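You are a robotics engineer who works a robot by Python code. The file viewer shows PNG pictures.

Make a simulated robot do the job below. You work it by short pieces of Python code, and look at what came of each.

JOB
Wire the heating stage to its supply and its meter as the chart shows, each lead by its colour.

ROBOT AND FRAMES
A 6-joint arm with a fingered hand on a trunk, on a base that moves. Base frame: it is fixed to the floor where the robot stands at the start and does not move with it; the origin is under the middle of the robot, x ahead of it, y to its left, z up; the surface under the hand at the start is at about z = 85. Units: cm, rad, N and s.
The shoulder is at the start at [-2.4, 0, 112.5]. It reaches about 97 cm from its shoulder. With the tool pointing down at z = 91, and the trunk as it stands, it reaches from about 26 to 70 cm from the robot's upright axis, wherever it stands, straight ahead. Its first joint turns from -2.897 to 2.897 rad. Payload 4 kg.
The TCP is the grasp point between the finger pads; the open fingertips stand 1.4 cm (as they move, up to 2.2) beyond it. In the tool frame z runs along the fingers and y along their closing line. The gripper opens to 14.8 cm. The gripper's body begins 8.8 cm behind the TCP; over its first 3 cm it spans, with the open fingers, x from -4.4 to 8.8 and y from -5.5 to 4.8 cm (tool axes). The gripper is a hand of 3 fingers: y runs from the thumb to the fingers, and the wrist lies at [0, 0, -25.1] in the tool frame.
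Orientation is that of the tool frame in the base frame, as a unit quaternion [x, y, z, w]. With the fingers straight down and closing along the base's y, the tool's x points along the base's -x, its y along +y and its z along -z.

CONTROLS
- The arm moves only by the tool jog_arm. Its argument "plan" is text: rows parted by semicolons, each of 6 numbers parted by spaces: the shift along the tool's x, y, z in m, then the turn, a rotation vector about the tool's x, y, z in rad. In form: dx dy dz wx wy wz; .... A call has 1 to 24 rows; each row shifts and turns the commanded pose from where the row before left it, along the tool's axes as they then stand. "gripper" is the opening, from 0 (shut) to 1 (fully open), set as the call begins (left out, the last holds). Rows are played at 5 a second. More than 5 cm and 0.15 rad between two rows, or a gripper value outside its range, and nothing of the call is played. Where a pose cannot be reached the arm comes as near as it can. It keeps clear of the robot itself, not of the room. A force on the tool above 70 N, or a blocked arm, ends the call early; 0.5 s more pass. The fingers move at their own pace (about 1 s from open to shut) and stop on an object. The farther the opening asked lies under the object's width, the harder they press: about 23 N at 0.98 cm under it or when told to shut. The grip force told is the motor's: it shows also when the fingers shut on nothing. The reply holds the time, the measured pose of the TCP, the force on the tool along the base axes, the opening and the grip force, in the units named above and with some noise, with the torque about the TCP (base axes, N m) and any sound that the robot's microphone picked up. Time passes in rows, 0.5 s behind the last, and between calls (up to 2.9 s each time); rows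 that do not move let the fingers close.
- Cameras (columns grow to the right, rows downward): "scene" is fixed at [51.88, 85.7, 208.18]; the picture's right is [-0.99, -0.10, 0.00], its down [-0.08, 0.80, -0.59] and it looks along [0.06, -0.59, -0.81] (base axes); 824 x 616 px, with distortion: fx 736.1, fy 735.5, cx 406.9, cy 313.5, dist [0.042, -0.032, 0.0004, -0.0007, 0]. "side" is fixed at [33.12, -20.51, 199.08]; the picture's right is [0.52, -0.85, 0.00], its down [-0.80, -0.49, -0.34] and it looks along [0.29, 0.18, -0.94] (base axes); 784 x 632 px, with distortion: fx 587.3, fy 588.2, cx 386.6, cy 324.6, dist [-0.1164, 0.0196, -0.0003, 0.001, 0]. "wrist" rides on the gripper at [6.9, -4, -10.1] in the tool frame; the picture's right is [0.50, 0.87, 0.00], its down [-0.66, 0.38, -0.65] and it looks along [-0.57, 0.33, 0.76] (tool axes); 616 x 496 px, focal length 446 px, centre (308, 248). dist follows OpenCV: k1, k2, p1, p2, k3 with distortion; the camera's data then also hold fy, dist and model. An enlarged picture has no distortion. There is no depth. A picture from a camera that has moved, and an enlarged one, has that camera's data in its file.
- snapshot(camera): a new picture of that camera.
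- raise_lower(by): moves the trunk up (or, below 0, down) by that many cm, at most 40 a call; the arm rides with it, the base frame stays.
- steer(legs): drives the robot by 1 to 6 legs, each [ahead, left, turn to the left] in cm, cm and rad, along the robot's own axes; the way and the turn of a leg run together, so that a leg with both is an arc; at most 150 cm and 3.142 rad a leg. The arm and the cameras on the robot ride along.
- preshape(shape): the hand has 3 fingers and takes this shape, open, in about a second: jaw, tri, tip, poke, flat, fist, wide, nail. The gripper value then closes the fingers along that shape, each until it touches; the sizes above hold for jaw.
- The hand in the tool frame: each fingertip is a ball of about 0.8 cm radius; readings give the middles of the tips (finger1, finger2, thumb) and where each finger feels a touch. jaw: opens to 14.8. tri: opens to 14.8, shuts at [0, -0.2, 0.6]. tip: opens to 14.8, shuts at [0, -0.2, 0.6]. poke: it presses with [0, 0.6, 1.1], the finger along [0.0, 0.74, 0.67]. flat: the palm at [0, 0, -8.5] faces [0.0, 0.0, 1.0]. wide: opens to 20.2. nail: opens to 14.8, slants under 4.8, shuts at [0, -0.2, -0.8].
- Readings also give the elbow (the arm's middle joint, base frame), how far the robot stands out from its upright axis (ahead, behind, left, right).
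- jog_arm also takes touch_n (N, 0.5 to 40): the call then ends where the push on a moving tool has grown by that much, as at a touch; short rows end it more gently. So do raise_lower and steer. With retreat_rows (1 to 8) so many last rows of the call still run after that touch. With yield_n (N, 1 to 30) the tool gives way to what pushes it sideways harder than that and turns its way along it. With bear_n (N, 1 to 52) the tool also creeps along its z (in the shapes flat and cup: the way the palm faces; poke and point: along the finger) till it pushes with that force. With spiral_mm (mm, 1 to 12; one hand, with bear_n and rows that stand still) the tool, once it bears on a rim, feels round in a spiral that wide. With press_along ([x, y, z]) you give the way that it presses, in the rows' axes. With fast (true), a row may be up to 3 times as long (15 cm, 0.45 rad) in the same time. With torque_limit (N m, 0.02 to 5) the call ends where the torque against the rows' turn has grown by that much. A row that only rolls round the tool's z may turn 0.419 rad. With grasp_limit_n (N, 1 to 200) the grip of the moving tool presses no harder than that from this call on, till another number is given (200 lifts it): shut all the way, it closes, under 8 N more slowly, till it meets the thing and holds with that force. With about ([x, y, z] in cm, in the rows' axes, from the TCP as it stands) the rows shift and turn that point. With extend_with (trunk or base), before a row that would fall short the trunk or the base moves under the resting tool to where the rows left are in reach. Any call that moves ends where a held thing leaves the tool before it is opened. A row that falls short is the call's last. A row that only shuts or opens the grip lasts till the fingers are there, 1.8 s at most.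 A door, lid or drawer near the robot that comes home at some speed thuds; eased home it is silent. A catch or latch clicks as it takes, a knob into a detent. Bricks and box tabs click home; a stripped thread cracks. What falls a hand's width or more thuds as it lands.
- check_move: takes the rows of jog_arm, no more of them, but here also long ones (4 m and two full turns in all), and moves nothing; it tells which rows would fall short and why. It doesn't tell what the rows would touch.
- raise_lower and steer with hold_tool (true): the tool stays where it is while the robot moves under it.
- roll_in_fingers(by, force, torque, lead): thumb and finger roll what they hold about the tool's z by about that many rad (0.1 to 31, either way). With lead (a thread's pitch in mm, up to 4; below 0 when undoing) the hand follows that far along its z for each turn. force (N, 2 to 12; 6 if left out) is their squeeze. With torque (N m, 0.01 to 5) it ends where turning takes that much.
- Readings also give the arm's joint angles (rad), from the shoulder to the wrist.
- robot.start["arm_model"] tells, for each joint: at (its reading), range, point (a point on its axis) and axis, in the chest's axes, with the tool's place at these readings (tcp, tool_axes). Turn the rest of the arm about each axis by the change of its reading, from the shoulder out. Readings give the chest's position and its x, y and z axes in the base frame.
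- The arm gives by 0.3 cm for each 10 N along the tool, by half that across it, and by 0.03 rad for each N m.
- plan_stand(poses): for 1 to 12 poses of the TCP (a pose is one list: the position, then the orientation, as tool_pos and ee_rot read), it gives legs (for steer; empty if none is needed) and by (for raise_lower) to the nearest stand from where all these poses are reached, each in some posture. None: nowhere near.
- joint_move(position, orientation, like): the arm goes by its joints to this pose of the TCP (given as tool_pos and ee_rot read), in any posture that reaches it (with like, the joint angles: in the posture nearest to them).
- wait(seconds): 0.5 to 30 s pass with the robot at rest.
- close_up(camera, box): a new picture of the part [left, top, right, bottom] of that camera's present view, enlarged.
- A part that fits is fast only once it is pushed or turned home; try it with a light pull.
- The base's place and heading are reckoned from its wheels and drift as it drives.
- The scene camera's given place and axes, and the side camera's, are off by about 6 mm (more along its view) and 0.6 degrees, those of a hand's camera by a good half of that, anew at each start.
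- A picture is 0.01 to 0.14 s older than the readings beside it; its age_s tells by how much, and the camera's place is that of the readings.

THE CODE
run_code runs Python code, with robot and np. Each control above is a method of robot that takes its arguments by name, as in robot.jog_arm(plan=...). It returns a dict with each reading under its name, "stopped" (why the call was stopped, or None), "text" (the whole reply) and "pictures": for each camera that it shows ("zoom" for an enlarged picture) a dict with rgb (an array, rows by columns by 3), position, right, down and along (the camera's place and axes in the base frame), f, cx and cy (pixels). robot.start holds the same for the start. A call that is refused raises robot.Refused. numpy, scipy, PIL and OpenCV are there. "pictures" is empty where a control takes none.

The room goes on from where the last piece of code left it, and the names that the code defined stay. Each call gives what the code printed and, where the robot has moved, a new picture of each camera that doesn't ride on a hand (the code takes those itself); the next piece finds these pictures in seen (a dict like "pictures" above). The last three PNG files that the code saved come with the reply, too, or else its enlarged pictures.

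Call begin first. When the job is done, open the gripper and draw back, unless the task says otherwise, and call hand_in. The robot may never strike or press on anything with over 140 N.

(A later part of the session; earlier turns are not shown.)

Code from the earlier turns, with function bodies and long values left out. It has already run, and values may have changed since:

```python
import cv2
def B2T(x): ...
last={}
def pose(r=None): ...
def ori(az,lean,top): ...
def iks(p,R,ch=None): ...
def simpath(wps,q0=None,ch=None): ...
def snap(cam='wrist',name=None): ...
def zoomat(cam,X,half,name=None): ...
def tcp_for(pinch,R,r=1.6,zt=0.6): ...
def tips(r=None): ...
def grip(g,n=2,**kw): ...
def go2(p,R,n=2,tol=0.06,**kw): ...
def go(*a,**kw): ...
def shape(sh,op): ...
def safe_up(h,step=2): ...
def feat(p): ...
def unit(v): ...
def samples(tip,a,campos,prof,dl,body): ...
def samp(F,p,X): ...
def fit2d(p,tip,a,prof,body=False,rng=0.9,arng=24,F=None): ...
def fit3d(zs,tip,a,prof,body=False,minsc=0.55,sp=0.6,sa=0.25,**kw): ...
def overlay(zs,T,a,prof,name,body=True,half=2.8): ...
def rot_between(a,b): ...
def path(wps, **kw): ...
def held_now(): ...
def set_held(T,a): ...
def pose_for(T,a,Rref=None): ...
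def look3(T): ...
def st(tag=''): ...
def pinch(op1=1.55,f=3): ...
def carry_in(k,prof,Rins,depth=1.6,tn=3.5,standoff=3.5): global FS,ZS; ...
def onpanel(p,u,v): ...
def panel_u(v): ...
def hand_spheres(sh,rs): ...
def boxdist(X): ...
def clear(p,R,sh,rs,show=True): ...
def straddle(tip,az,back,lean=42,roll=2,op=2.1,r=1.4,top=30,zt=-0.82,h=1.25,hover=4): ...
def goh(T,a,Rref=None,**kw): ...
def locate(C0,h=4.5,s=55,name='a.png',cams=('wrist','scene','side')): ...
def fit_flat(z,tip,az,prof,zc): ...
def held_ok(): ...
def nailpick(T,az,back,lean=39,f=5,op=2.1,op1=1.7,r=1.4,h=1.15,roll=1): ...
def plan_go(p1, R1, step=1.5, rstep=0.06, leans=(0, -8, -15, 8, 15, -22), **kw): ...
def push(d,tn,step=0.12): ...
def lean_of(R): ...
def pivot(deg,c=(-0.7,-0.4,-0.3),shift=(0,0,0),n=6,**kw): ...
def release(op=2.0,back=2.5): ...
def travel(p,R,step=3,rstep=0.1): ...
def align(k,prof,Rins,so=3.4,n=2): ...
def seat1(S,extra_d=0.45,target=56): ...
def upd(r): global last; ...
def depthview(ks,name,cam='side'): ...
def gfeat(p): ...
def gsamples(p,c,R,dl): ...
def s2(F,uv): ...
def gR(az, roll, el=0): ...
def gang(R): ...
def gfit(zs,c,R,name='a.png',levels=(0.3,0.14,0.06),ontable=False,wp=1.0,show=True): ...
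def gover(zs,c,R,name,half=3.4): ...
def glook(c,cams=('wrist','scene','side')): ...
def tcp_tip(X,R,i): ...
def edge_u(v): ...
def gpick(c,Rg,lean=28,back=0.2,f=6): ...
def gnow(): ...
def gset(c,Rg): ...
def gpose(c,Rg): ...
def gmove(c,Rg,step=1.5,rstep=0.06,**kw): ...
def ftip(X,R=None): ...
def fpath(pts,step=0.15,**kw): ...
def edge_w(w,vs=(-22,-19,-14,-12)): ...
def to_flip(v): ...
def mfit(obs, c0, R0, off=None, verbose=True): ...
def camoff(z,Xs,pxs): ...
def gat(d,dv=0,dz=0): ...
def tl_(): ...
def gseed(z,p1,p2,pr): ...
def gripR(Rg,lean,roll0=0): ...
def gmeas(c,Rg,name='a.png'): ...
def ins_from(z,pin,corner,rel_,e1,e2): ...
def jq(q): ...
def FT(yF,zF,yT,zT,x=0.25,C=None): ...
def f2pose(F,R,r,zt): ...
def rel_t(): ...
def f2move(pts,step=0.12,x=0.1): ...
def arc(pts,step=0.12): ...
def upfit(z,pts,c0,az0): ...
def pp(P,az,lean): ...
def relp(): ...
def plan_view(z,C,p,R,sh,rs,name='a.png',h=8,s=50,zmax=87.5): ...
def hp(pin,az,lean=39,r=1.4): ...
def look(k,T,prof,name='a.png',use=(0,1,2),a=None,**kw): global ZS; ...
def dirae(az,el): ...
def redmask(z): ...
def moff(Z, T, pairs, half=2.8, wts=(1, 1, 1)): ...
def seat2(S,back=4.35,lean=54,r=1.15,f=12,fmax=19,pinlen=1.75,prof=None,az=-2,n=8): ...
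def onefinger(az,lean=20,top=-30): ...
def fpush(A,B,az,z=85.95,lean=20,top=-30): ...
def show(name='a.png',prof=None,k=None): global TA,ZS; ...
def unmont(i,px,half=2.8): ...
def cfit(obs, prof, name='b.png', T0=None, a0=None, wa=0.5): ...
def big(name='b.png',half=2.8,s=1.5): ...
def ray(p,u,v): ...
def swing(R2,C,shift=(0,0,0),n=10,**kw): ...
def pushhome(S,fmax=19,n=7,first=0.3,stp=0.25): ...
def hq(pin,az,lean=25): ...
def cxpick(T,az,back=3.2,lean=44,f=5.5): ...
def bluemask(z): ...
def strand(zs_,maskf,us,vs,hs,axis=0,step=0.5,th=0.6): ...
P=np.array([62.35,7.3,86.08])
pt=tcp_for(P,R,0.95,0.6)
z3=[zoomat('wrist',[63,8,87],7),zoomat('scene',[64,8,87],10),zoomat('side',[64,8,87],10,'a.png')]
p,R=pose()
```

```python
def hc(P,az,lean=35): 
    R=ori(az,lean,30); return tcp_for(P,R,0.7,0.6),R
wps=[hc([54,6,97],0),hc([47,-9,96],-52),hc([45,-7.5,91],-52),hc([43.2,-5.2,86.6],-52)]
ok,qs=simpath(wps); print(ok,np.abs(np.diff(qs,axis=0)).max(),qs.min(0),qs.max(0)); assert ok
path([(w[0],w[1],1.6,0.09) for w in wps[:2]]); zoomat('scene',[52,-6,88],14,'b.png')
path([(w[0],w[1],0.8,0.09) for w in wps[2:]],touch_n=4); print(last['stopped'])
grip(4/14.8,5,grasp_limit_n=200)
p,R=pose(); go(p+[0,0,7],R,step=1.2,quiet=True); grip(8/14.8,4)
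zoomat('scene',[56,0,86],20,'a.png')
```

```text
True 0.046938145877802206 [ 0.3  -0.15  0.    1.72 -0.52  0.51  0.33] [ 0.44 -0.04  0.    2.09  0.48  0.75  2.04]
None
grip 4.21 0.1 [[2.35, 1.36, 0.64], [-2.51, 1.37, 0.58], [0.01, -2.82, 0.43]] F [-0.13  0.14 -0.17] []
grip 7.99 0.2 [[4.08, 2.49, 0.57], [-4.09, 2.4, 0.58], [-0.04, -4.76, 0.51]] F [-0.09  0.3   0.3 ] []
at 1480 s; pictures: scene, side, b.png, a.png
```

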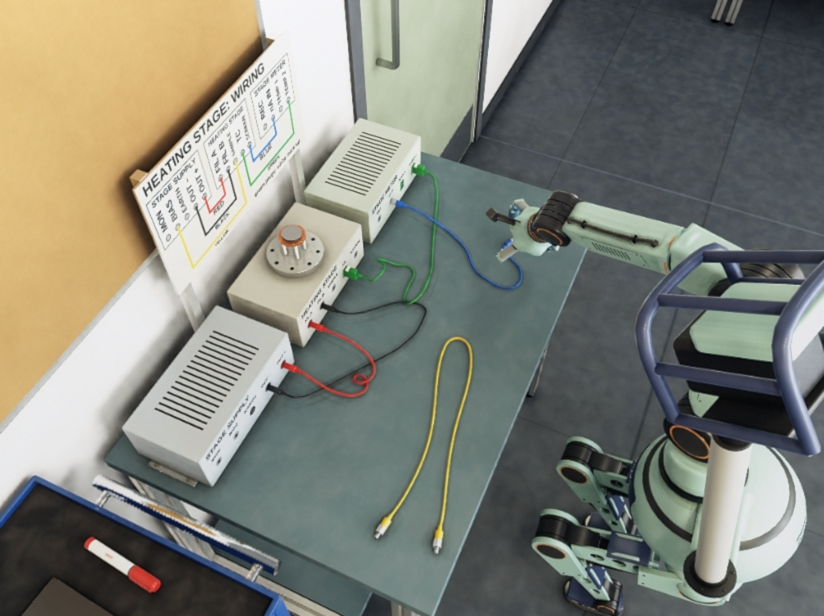

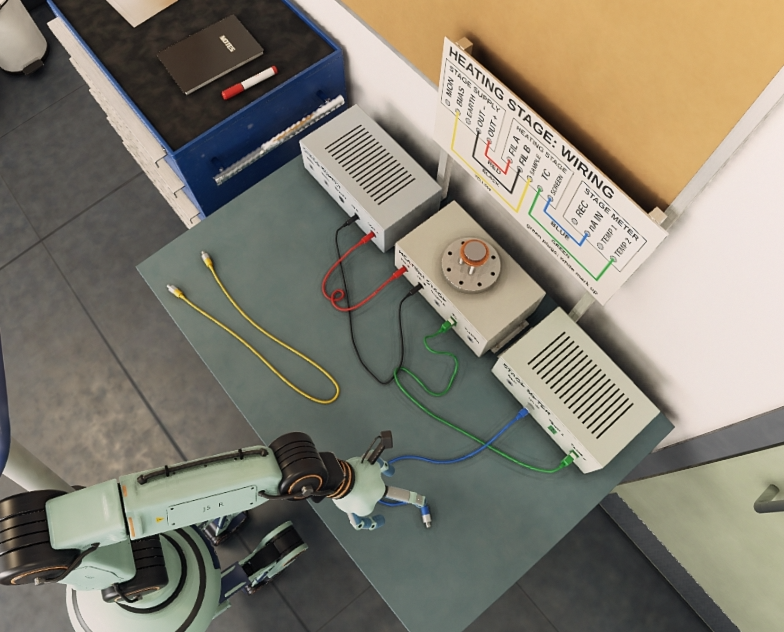

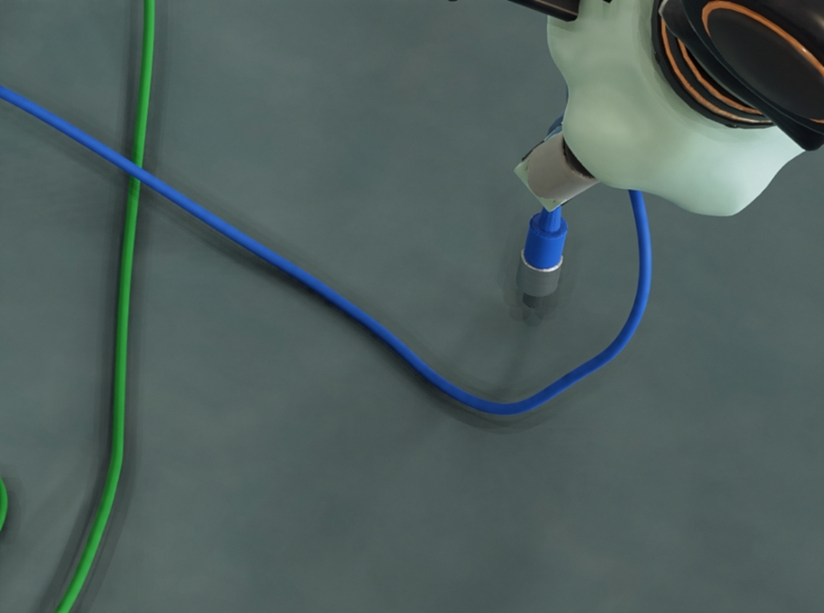

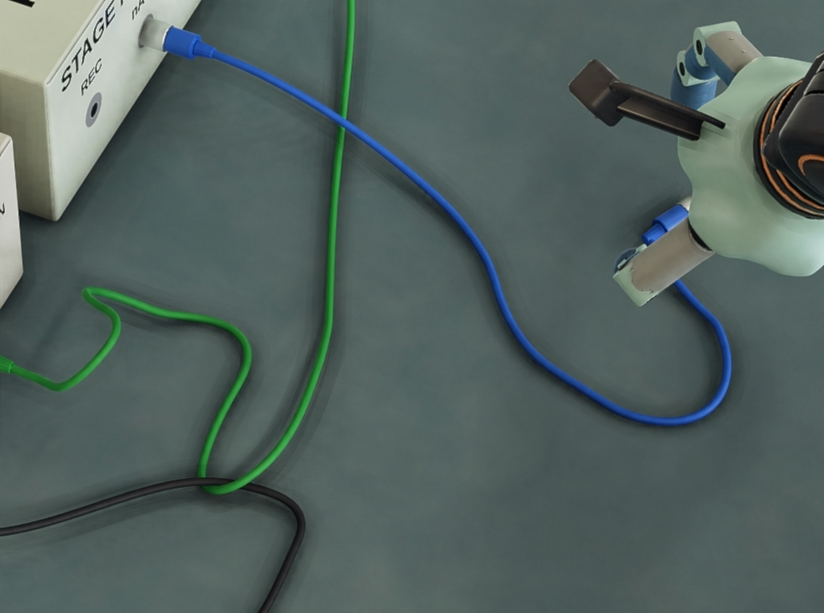

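```python
def greenmask(z):
    im=z['rgb'].astype(float); return cv2.GaussianBlur(((im[...,1]>1.35*im[...,0])&(im[...,1]>1.35*im[...,2])&(im[...,1]>45)).astype(np.float32),(0,0),1.5)
z2=[zoomat('scene',[66,9,87],11,'a.png'),zoomat('side',[66,9,87],11,'b.png')]
strand(z2,greenmask,np.arange(60,72,0.1),np.arange(3,16,0.1),np.arange(85.1,91,0.1),axis=1,step=1.0)
zz=locate([46,-11,85.72],h=5,s=50,name='c.png',cams=('wrist','side'))
```

```text
5.0 [(array([62.78,  5.  , 85.44]), 0.8), (array([66.81,  5.  , 85.57]), 0.7)]
6.0 [(array([62.15,  6.  , 85.72]), 1.5), (array([68.93,  6.  , 86.47]), 2.1)]
7.0 [(array([61.84,  7.  , 86.4 ]), 2.9), (array([69.83,  7.  , 87.61]), 1.6)]
8.0 [(array([61.62,  8.  , 87.26]), 4.5), (array([69.67,  8.  , 89.05]), 1.1)]
9.0 [(array([61.47,  9.  , 87.77]), 5.9), (array([68.83,  9.  , 90.37]), 1.4)]
10.0 [(array([60.6, 10. , 90.8]), 0.4), (array([61.64, 10.  , 86.69]), 4.3), (array([67.62, 10.  , 90.83]), 0.4)]
11.0 [(array([61.36, 11.  , 87.41]), 5.9), (array([67.92, 11.  , 88.13]), 5.7)]
12.0 [(array([61.05, 12.  , 88.01]), 5.9), (array([66.75, 12.  , 90.47]), 1.4)]
13.0 [(array([61.26, 13.  , 86.21]), 3.0), (array([66.82, 13.  , 90.68]), 0.8), (array([71.8 , 13.  , 88.57]), 0.8)]
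14.0 [(array([60.28, 14.  , 85.75]), 0.8), (array([67.36, 14.  , 90.43]), 1.2), (array([68.73, 14.  , 89.4 ]), 0.6), (array([71.82, 14.  , 89.33]), 3.0)]
at 1480 s; pictures: a.png, b.png, c.png
```

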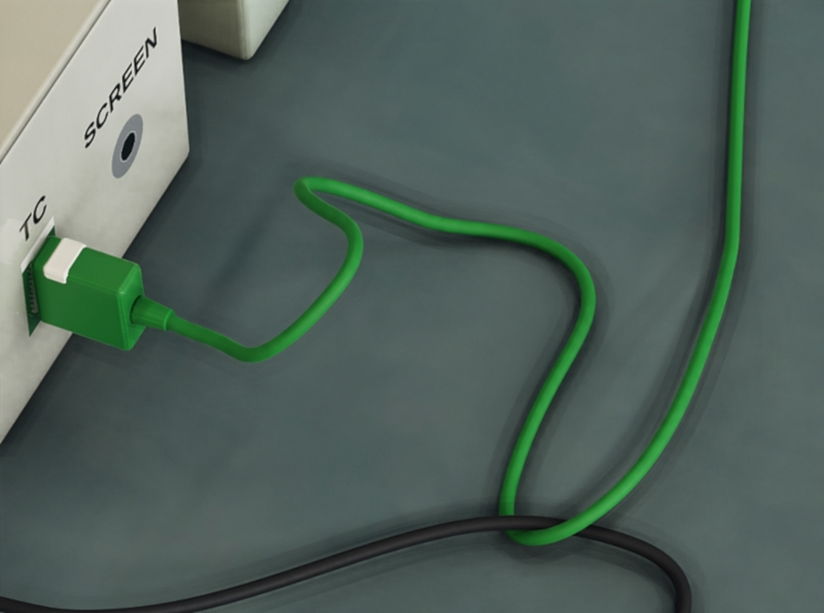

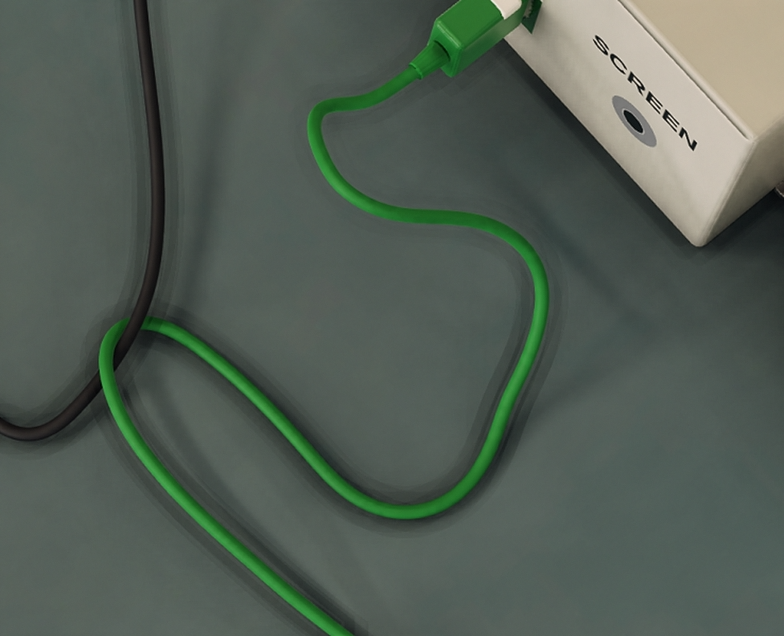

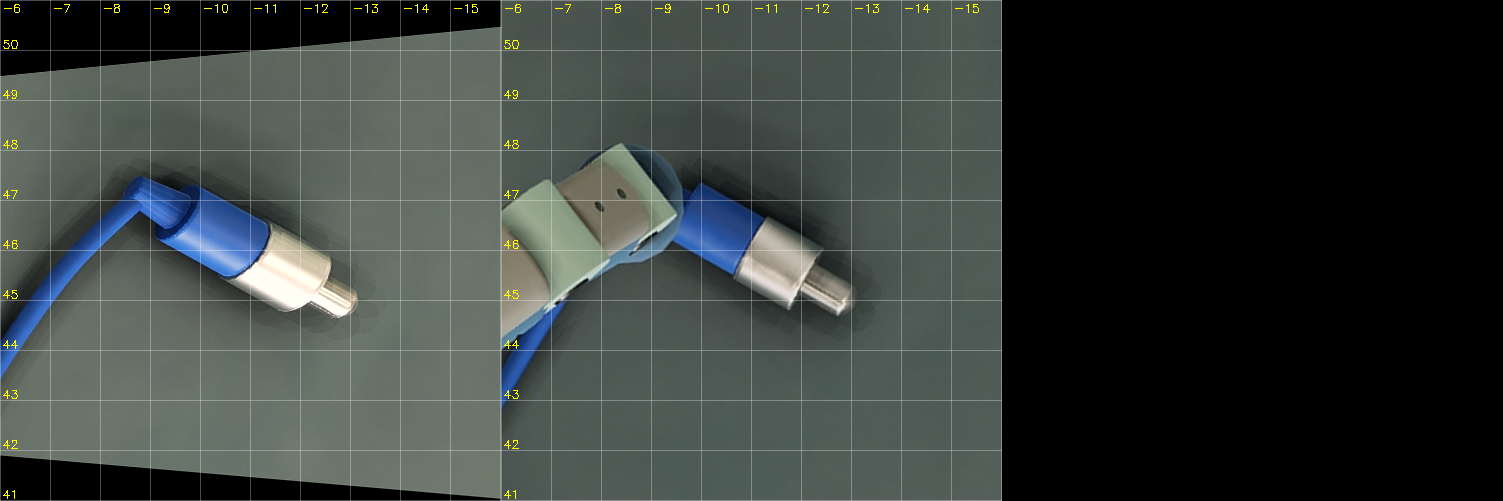

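```python
strand(z2,greenmask,np.arange(65,70.6,0.1),np.arange(3.5,8,0.1),np.arange(85.1,89,0.1),axis=0,step=0.5)
R=ori(22,35,30); P=np.array([68.2,5.45,85.98]); pt=tcp_for(P,R,0.75,0.6)
clear(pt,R,'tip',1.7)
ok,qs=simpath([(pt+[-5,0,9],R),(pt+[0,0,4],R),(pt,R),(pt+[-11,2.5,1],R)]); print(ok,np.abs(np.diff(qs,axis=0)).max()); assert ok
grip(1.8/14.8,6,grasp_limit_n=200)
go(pt+[-5,0,9],R,step=3,rstep=0.1,quiet=True); go2(pt+[0,0,2.5],R,step=1.2)
zoomat('wrist',P,5,'a.png'); zoomat('scene',P,8,'b.png')
```

```text
65.0 [(array([65.  ,  4.29, 85.29]), 0.5)]
65.5 [(array([65.5 ,  4.42, 85.3 ]), 0.5)]
66.0 [(array([66.  ,  4.61, 85.4 ]), 0.7)]
66.5 [(array([66.5 ,  4.81, 85.45]), 0.8)]
67.0 [(array([67.  ,  5.1 , 85.63]), 1.1)]
67.5 [(array([67.5 ,  5.35, 85.91]), 1.0)]
68.0 [(array([68.  ,  5.55, 86.21]), 1.0)]
68.5 [(array([68.5,  5.8, 86.6]), 1.0)]
69.0 [(array([69.  ,  6.11, 86.48]), 2.4)]
69.5 [(array([69.5 ,  6.54, 86.97]), 3.1)]
70.0 [(array([70.  ,  7.2 , 87.69]), 2.4)]
clear box 3.33 f10 table -0.08 f20
True 0.05297665059802403
grip 1.88 0.1 [[1.38, 0.8, 0.47], [-1.56, 0.77, 0.61], [0.01, -1.69, 0.64]] F [-0.    0.04  0.05] []
go2 err [0.   0.01 0.04] ang 0.007 F [ 0.32 -0.32 -0.1 ] []
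at 1488 s; pictures: scene, side, a.png, b.png
```

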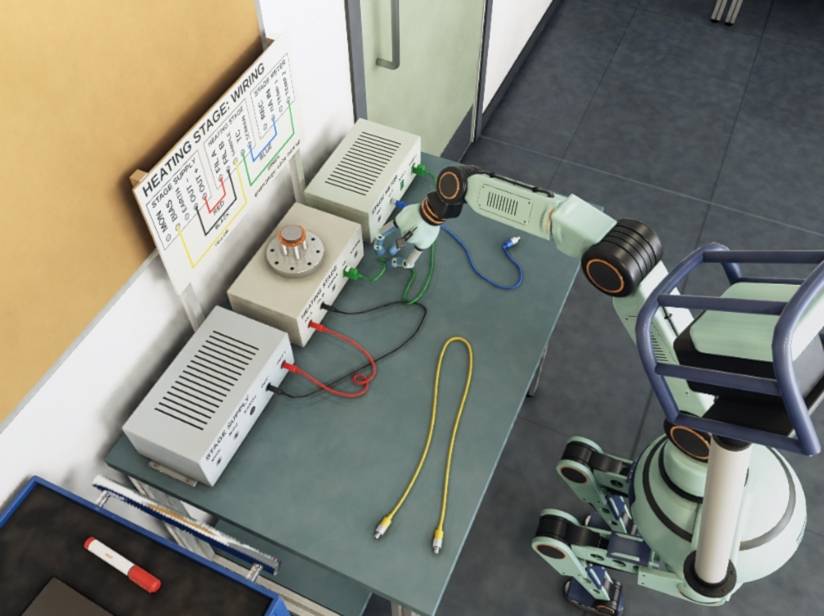

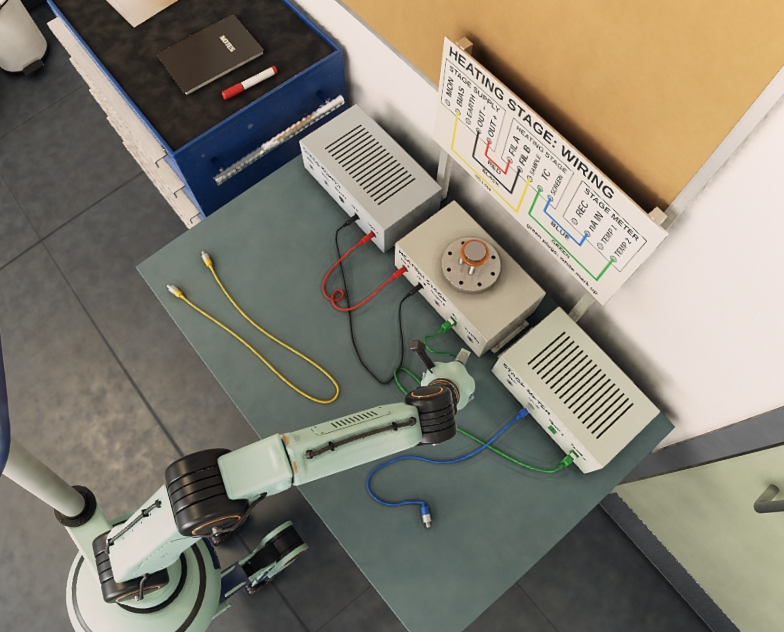

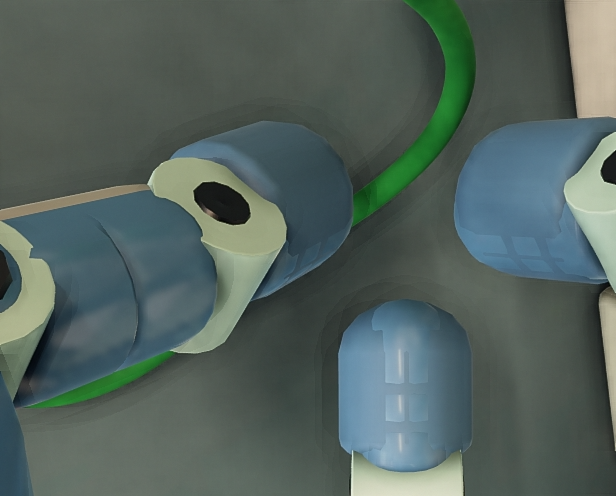

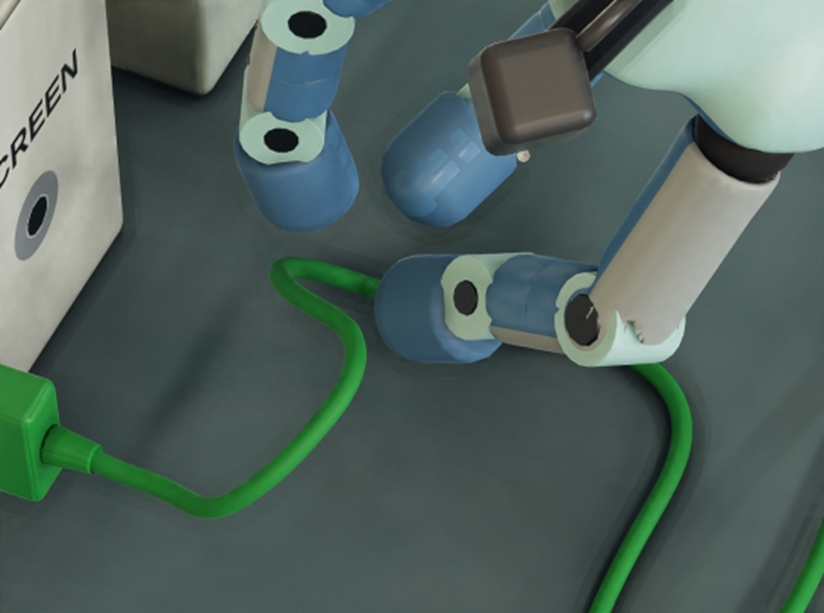

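```python
import inspect
print(pose())
print(pt,P)
```

```text
(array([68.17,  5.45, 89.23]), array([[ 0.47,  0.7 ,  0.53],
       [ 0.73, -0.65,  0.21],
       [ 0.5 ,  0.29, -0.82]]))
[68.17  5.44 86.69] [68.2   5.45 85.98]
at 1488 s; pictures: none, as the robot has not moved
```

```python
w=snap('wrist'); sc_=zoomat('scene',[60,5,86],25); sd=zoomat('side',[60,5,86],25)
from PIL import Image
Image.fromarray(w['rgb']).save('a.png'); Image.fromarray(sc_['rgb']).save('b.png'); Image.fromarray(sd['rgb']).save('c.png')
print(tips(), last['opening'])
```

```text
[[69.64  6.03 89.76]
 [68.3   3.95 88.17]
 [67.33  6.7  88.23]] 1.88
at 1488 s; pictures: a.png, b.png, c.png
```

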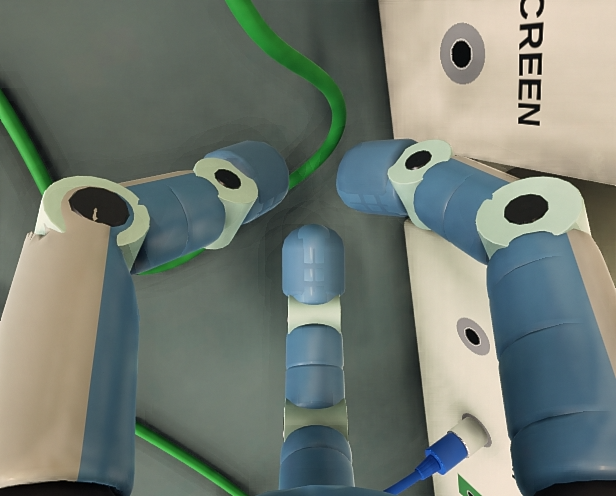

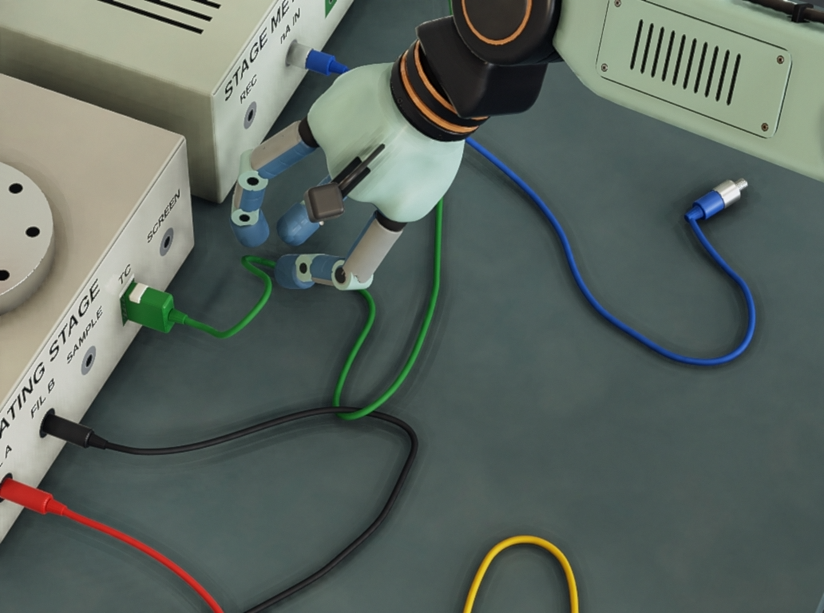

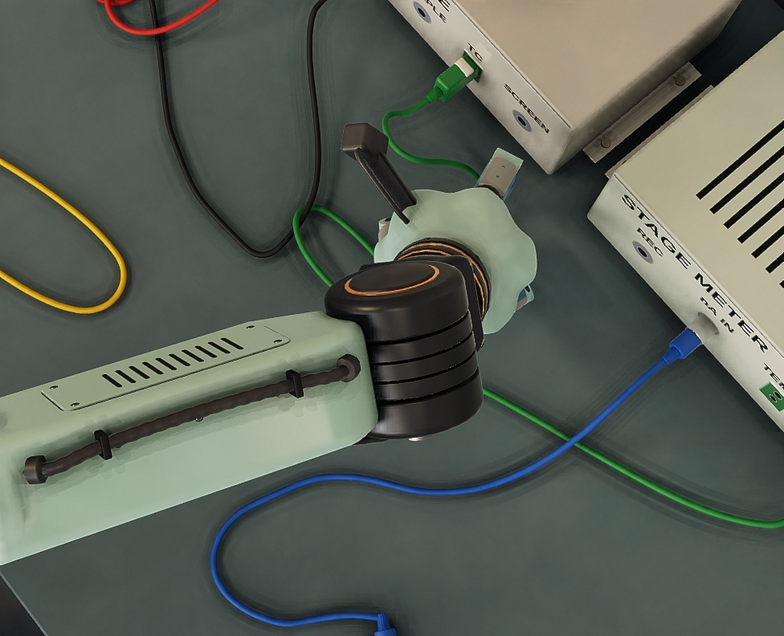

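```python
R=ori(22,35,30); P=np.array([68.2,5.55,86.08]); pt=tcp_for(P,R,0.75,0.6)
path([(pt+[0,0,1.0],R,0.5,1),(pt,R,0.2,1)],touch_n=3); print(tips(),last['stopped'],tl_())
w=snap('wrist'); Image.fromarray(w['rgb']).save('a.png')
grip(0,6,grasp_limit_n=12); print(tips())
w=snap('wrist'); Image.fromarray(w['rgb']).save('b.png')
```

```text
[[69.52  6.17 87.5 ]
 [68.18  4.07 85.94]
 [67.21  6.82 85.97]] stopped in row 8: the force on the tool changed by as much as was asked; the commanded pose now lies on the row's line, as far along as the tool got ['touch: [-, -, [-0.51, -1.72, 1.42]]']
grip 0.0 12.1 [[0.32, 0.24, 0.64], [-0.45, 0.37, 0.85], [-0.01, -0.5, 0.77]] F [-0.19  0.13  0.22] []
[[68.73  5.8  86.64]
 [68.57  5.19 86.13]
 [68.12  6.06 86.16]]
at 1492 s; pictures: scene, side, a.png, b.png
```

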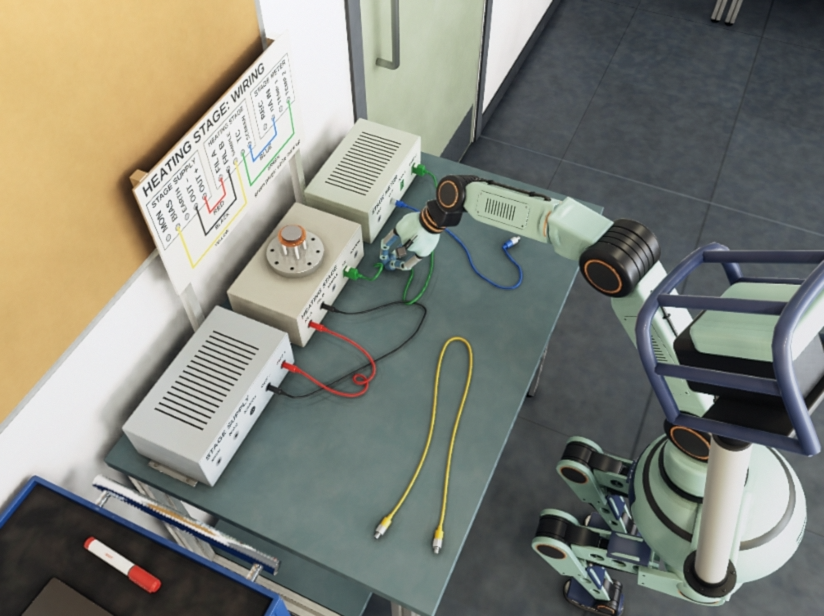

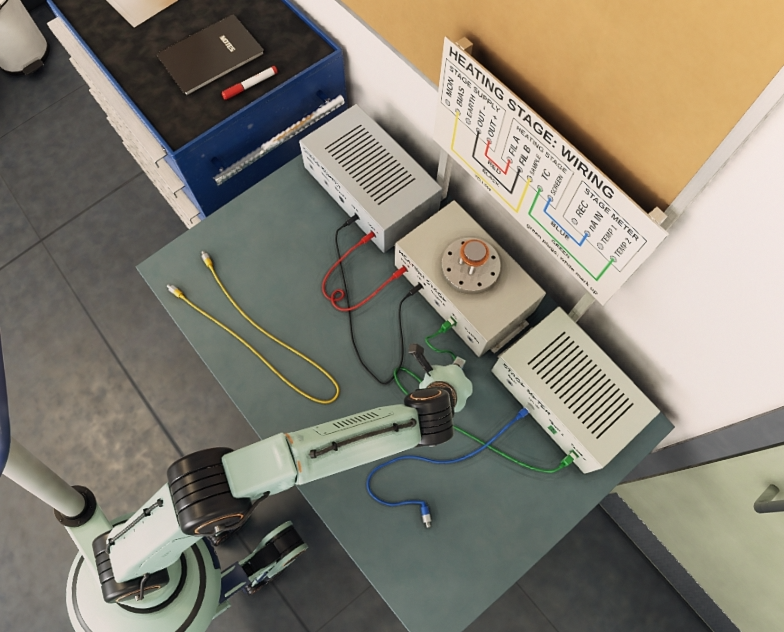

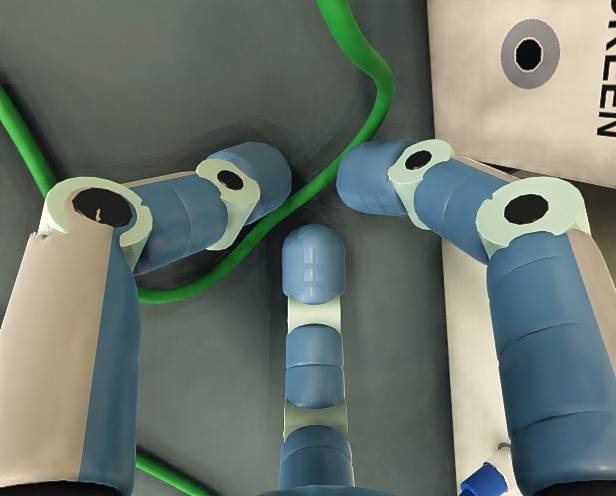

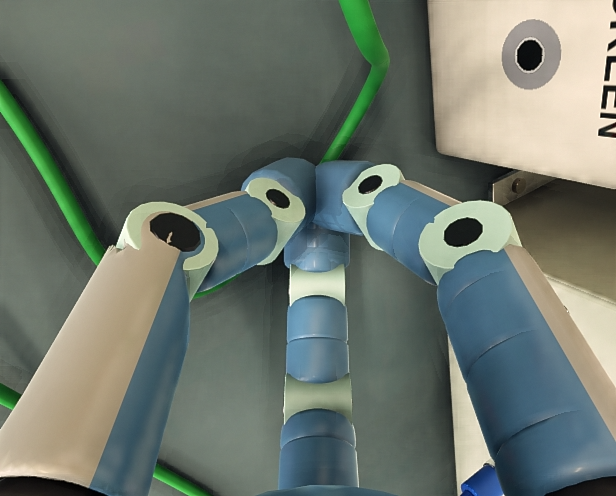

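```python
p,R=pose(); path([(p+[-0.5,0,0.6],R,0.3,1),(p+[-3.5,0.5,1.0],R,0.6,1)],touch_n=4); print(tips(),last['stopped'],tl_())
w=snap('wrist'); Image.fromarray(w['rgb']).save('a.png'); sc_=zoomat('scene',[64,8,86],14); Image.fromarray(sc_['rgb']).save('b.png')
```

```text
[[65.24  6.25 87.67]
 [65.08  5.65 87.16]
 [64.63  6.52 87.19]] None []
at 1494 s; pictures: scene, side, a.png, b.png
```

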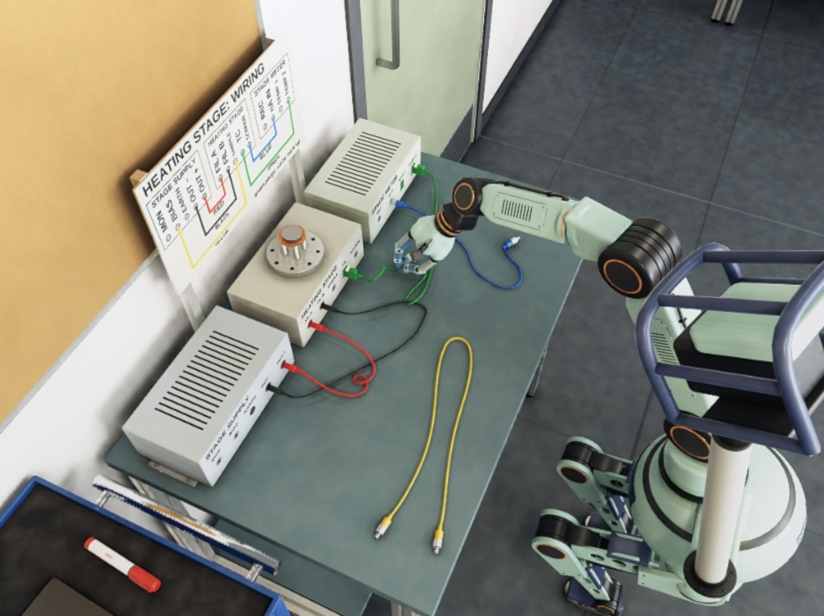

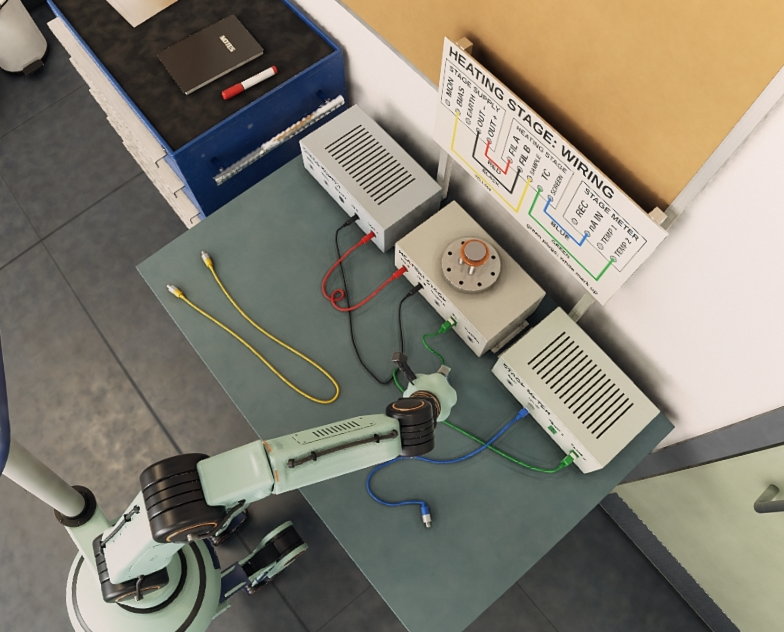

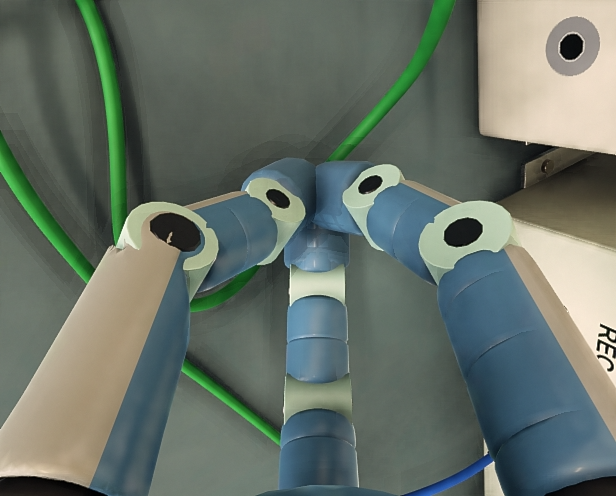

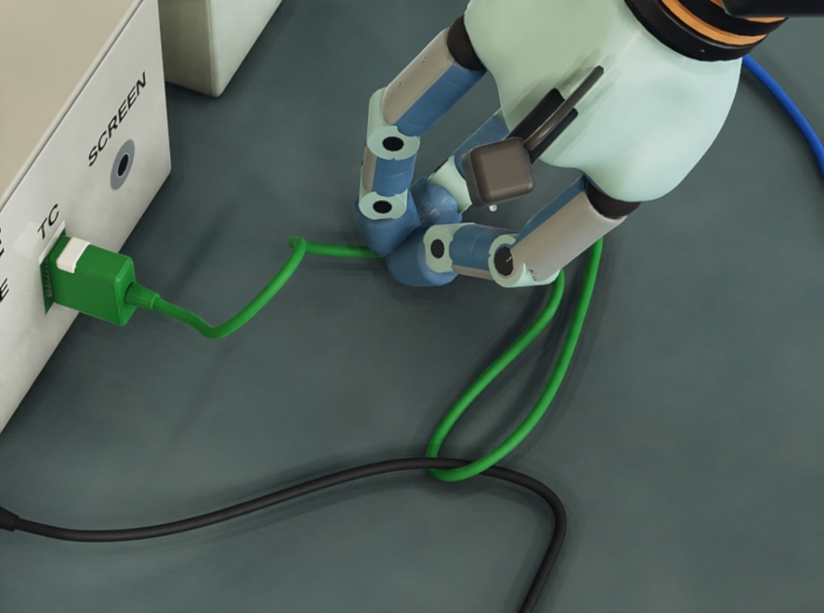

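```python
p,R=pose(); path([(p+[-6.5,2.0,0.3],R,0.6,1)],touch_n=3); print(tips(),last['stopped'],tl_(),B2T(last['force']))
w=snap('wrist'); Image.fromarray(w['rgb']).save('a.png'); sc_=zoomat('scene',[64,8,86],14); Image.fromarray(sc_['rgb']).save('b.png'); sd=zoomat('side',[64,8,86],14); Image.fromarray(sd['rgb']).save('c.png')
```

```text
[[58.91  8.29 87.92]
 [58.76  7.69 87.41]
 [58.31  8.56 87.44]] None [] [-0.47 -0.16  0.4 ]
at 1498 s; pictures: scene, side, a.png, b.png, c.png
```

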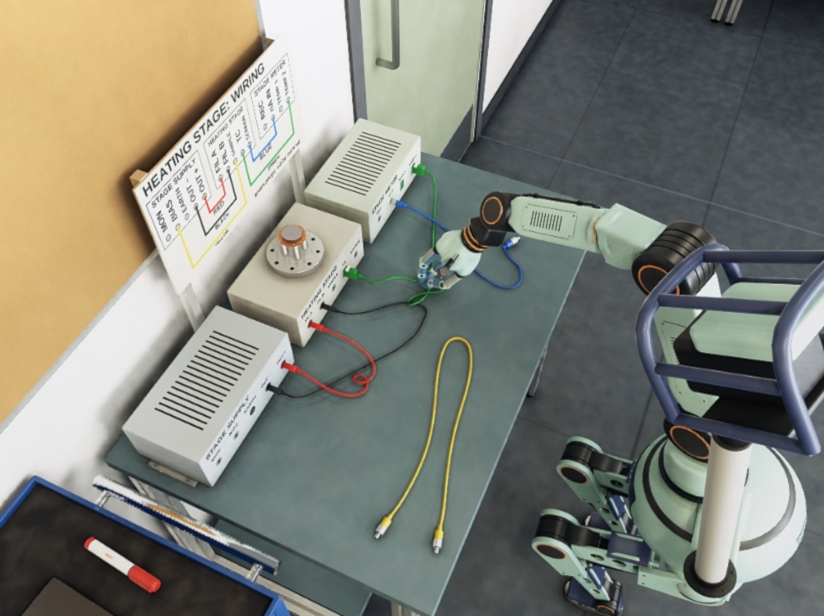

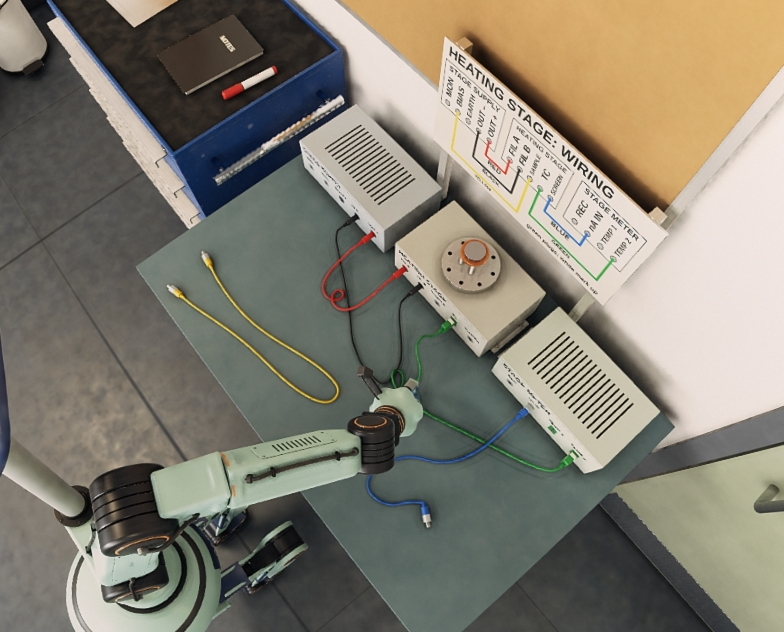

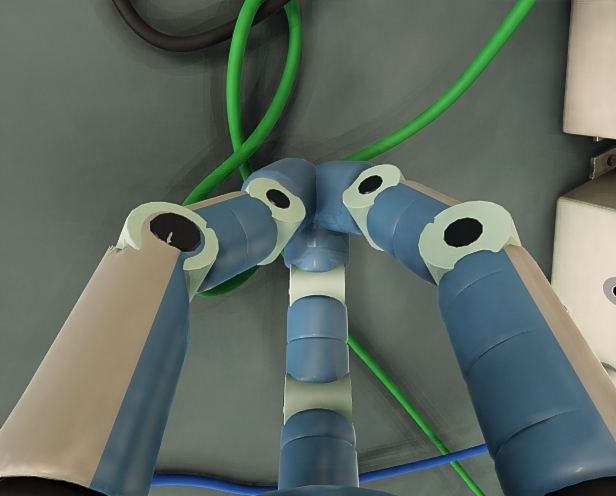

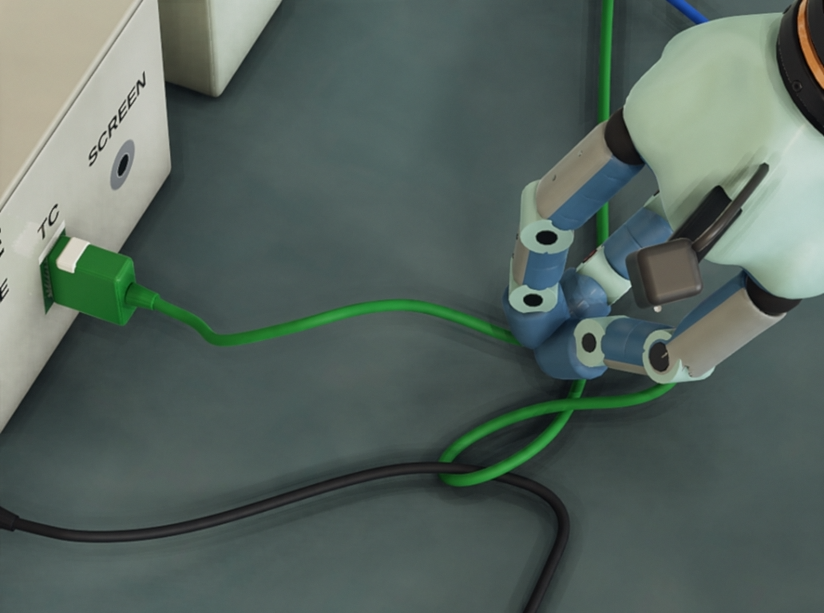

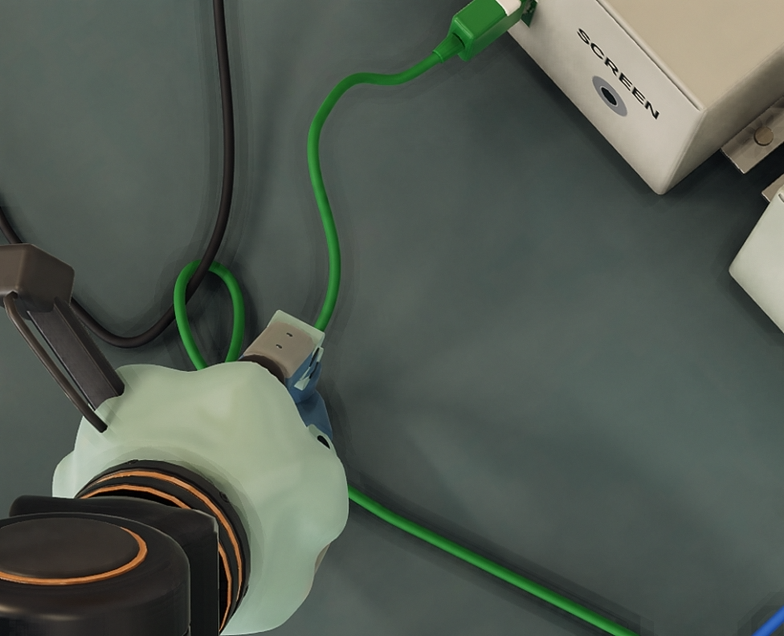

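```python
strand([sc_,sd],greenmask,np.arange(59,71,0.1),np.arange(7,17,0.1),np.arange(85,92,0.1),axis=0,step=1)
```

```text
59.0 [(array([59.  , 10.83, 87.39]), 5.3), (array([59.  , 12.25, 91.85]), 0.1), (array([59.  , 13.64, 86.95]), 3.0)]
60.0 [(array([60.  , 11.82, 85.4 ]), 0.9), (array([60.  , 13.27, 86.7 ]), 0.2), (array([60.  , 14.04, 85.6 ]), 0.4)]
62.0 [(array([62.  ,  9.33, 88.06]), 0.9)]
63.0 [(array([63. , 10.2, 89. ]), 1.2)]
64.0 [(array([64.  , 12.28, 90.64]), 1.7)]
65.0 [(array([65.  , 13.77, 91.18]), 0.9)]
66.0 [(array([66.  , 14.32, 90.85]), 0.7)]
67.0 [(array([67.  , 14.65, 90.35]), 0.7)]
68.0 [(array([68.  , 14.65, 89.72]), 0.6)]
69.0 [(array([69.  , 13.99, 89.18]), 0.8)]
70.0 [(array([70.  , 13.69, 89.05]), 0.7)]
at 1498 s; pictures: none, as the robot has not moved
```

```python
p,R=pose(); path([(p+[-2.6,1.8,-0.3],R,0.3,1)],touch_n=2); print(tips(),last['stopped'],tl_(),B2T(last['force']))
sc_=zoomat('scene',[64,8,86],14); Image.fromarray(sc_['rgb']).save('b.png'); sd=zoomat('side',[64,8,86],14); Image.fromarray(sd['rgb']).save('c.png')
strand([sc_,sd],greenmask,np.arange(59,71,0.1),np.arange(7,17,0.1),np.arange(85,92,0.1),axis=0,step=1)
```

```text
[[56.3  10.08 87.59]
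 [56.14  9.47 87.08]
 [55.7  10.34 87.11]] None [] [ 0.85 -0.66  0.7 ]
59.0 [(array([59.  , 11.06, 86.82]), 3.8), (array([59. , 13. , 90.7]), 0.4), (array([59.  , 13.69, 86.79]), 2.8)]
60.0 [(array([60.  , 11.11, 87.56]), 3.5), (array([60.  , 12.19, 85.47]), 1.0), (array([60. , 13.3, 86.5]), 0.2), (array([60.  , 14.03, 85.65]), 0.3)]
61.0 [(array([61.  , 11.6 , 88.51]), 1.0)]
62.0 [(array([62.  , 12.47, 89.06]), 1.0)]
63.0 [(array([63.  , 13.4 , 89.65]), 0.9)]
64.0 [(array([64.  , 14.04, 89.98]), 0.7)]
65.0 [(array([65.  , 14.27, 89.92]), 0.6)]
66.0 [(array([66.  , 14.41, 89.75]), 0.7)]
67.0 [(array([67.  , 14.54, 89.59]), 0.6)]
68.0 [(array([68.  , 14.43, 89.31]), 0.8)]
69.0 [(array([69.  , 13.86, 89.02]), 0.8)]
70.0 [(array([70.  , 13.65, 89.  ]), 0.8)]
at 1500 s; pictures: scene, side, b.png, c.png
```

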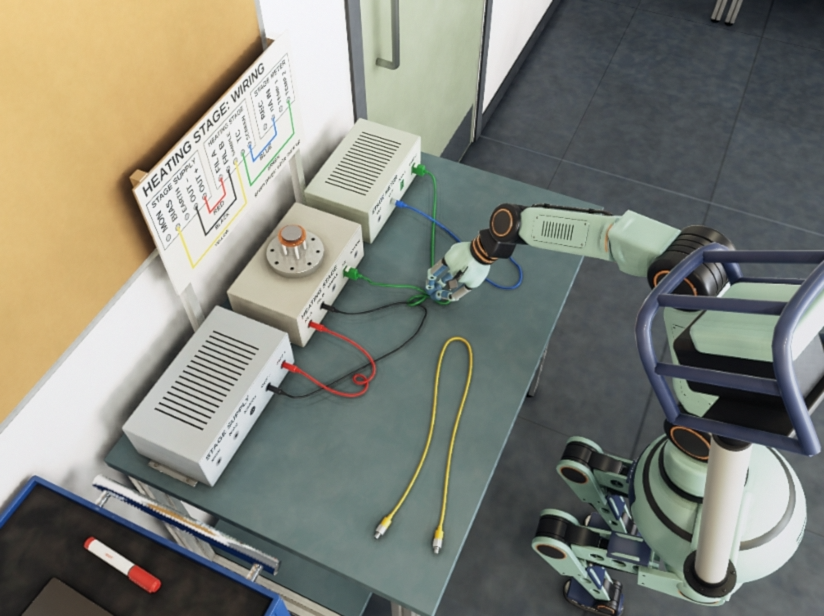

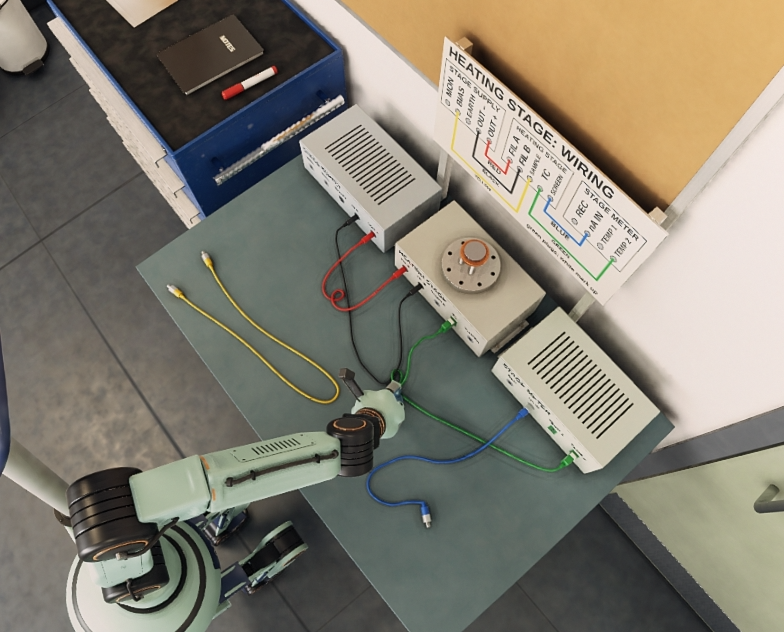

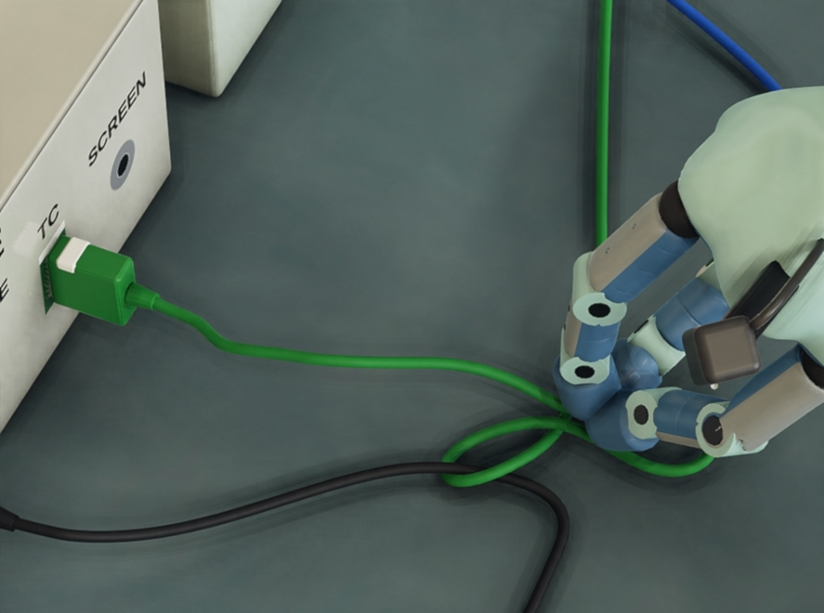

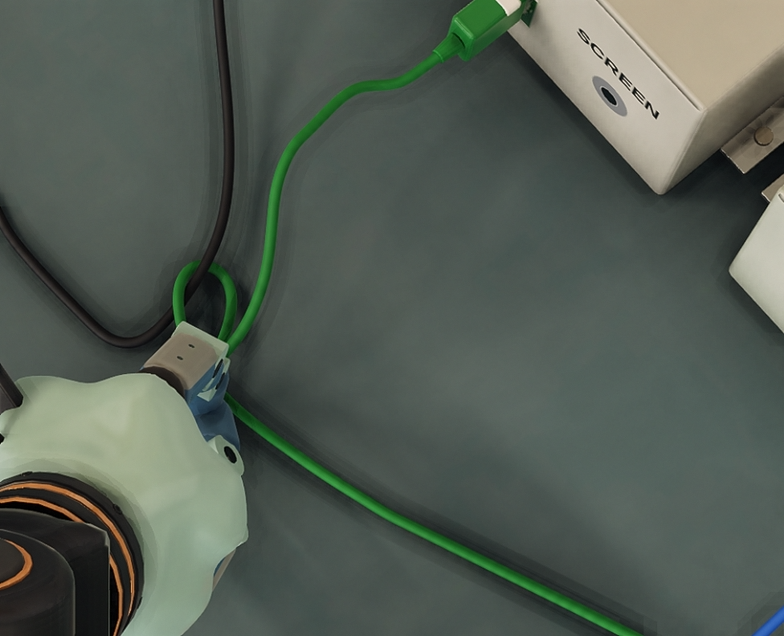

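```python
p,R=pose(); path([(p+[-0.6,0.2,-0.1],R,0.3,1)],touch_n=2)
grip(2.2/14.8,4,grasp_limit_n=200)
p,R=pose(); path([(p-3*R[:,2],R,0.6,1),(p-3*R[:,2]+[0,0,8],R,2,1)])
shape('nail',8)
sc_=zoomat('scene',[56,2,86],22); Image.fromarray(sc_['rgb']).save('b.png'); sd=zoomat('side',[56,2,86],22); Image.fromarray(sd['rgb']).save('c.png')
for az in [-118,-100,-90,-80,-70]:
    print(az,[np.round(q,2) for q in iks(*hp(np.array([46.4,-10.2,86.2]),az))] if True else '')
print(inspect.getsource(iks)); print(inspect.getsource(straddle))
```

```text
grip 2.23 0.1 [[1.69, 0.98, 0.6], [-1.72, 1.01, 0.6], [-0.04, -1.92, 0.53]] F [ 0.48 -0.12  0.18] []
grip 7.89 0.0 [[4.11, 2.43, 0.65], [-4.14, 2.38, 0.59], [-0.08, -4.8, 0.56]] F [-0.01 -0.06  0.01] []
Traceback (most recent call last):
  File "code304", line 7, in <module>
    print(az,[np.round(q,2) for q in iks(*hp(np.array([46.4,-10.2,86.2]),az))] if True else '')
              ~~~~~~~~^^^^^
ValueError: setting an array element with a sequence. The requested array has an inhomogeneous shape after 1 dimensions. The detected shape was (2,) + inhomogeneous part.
at 1509 s; pictures: scene, side, b.png, c.png
```

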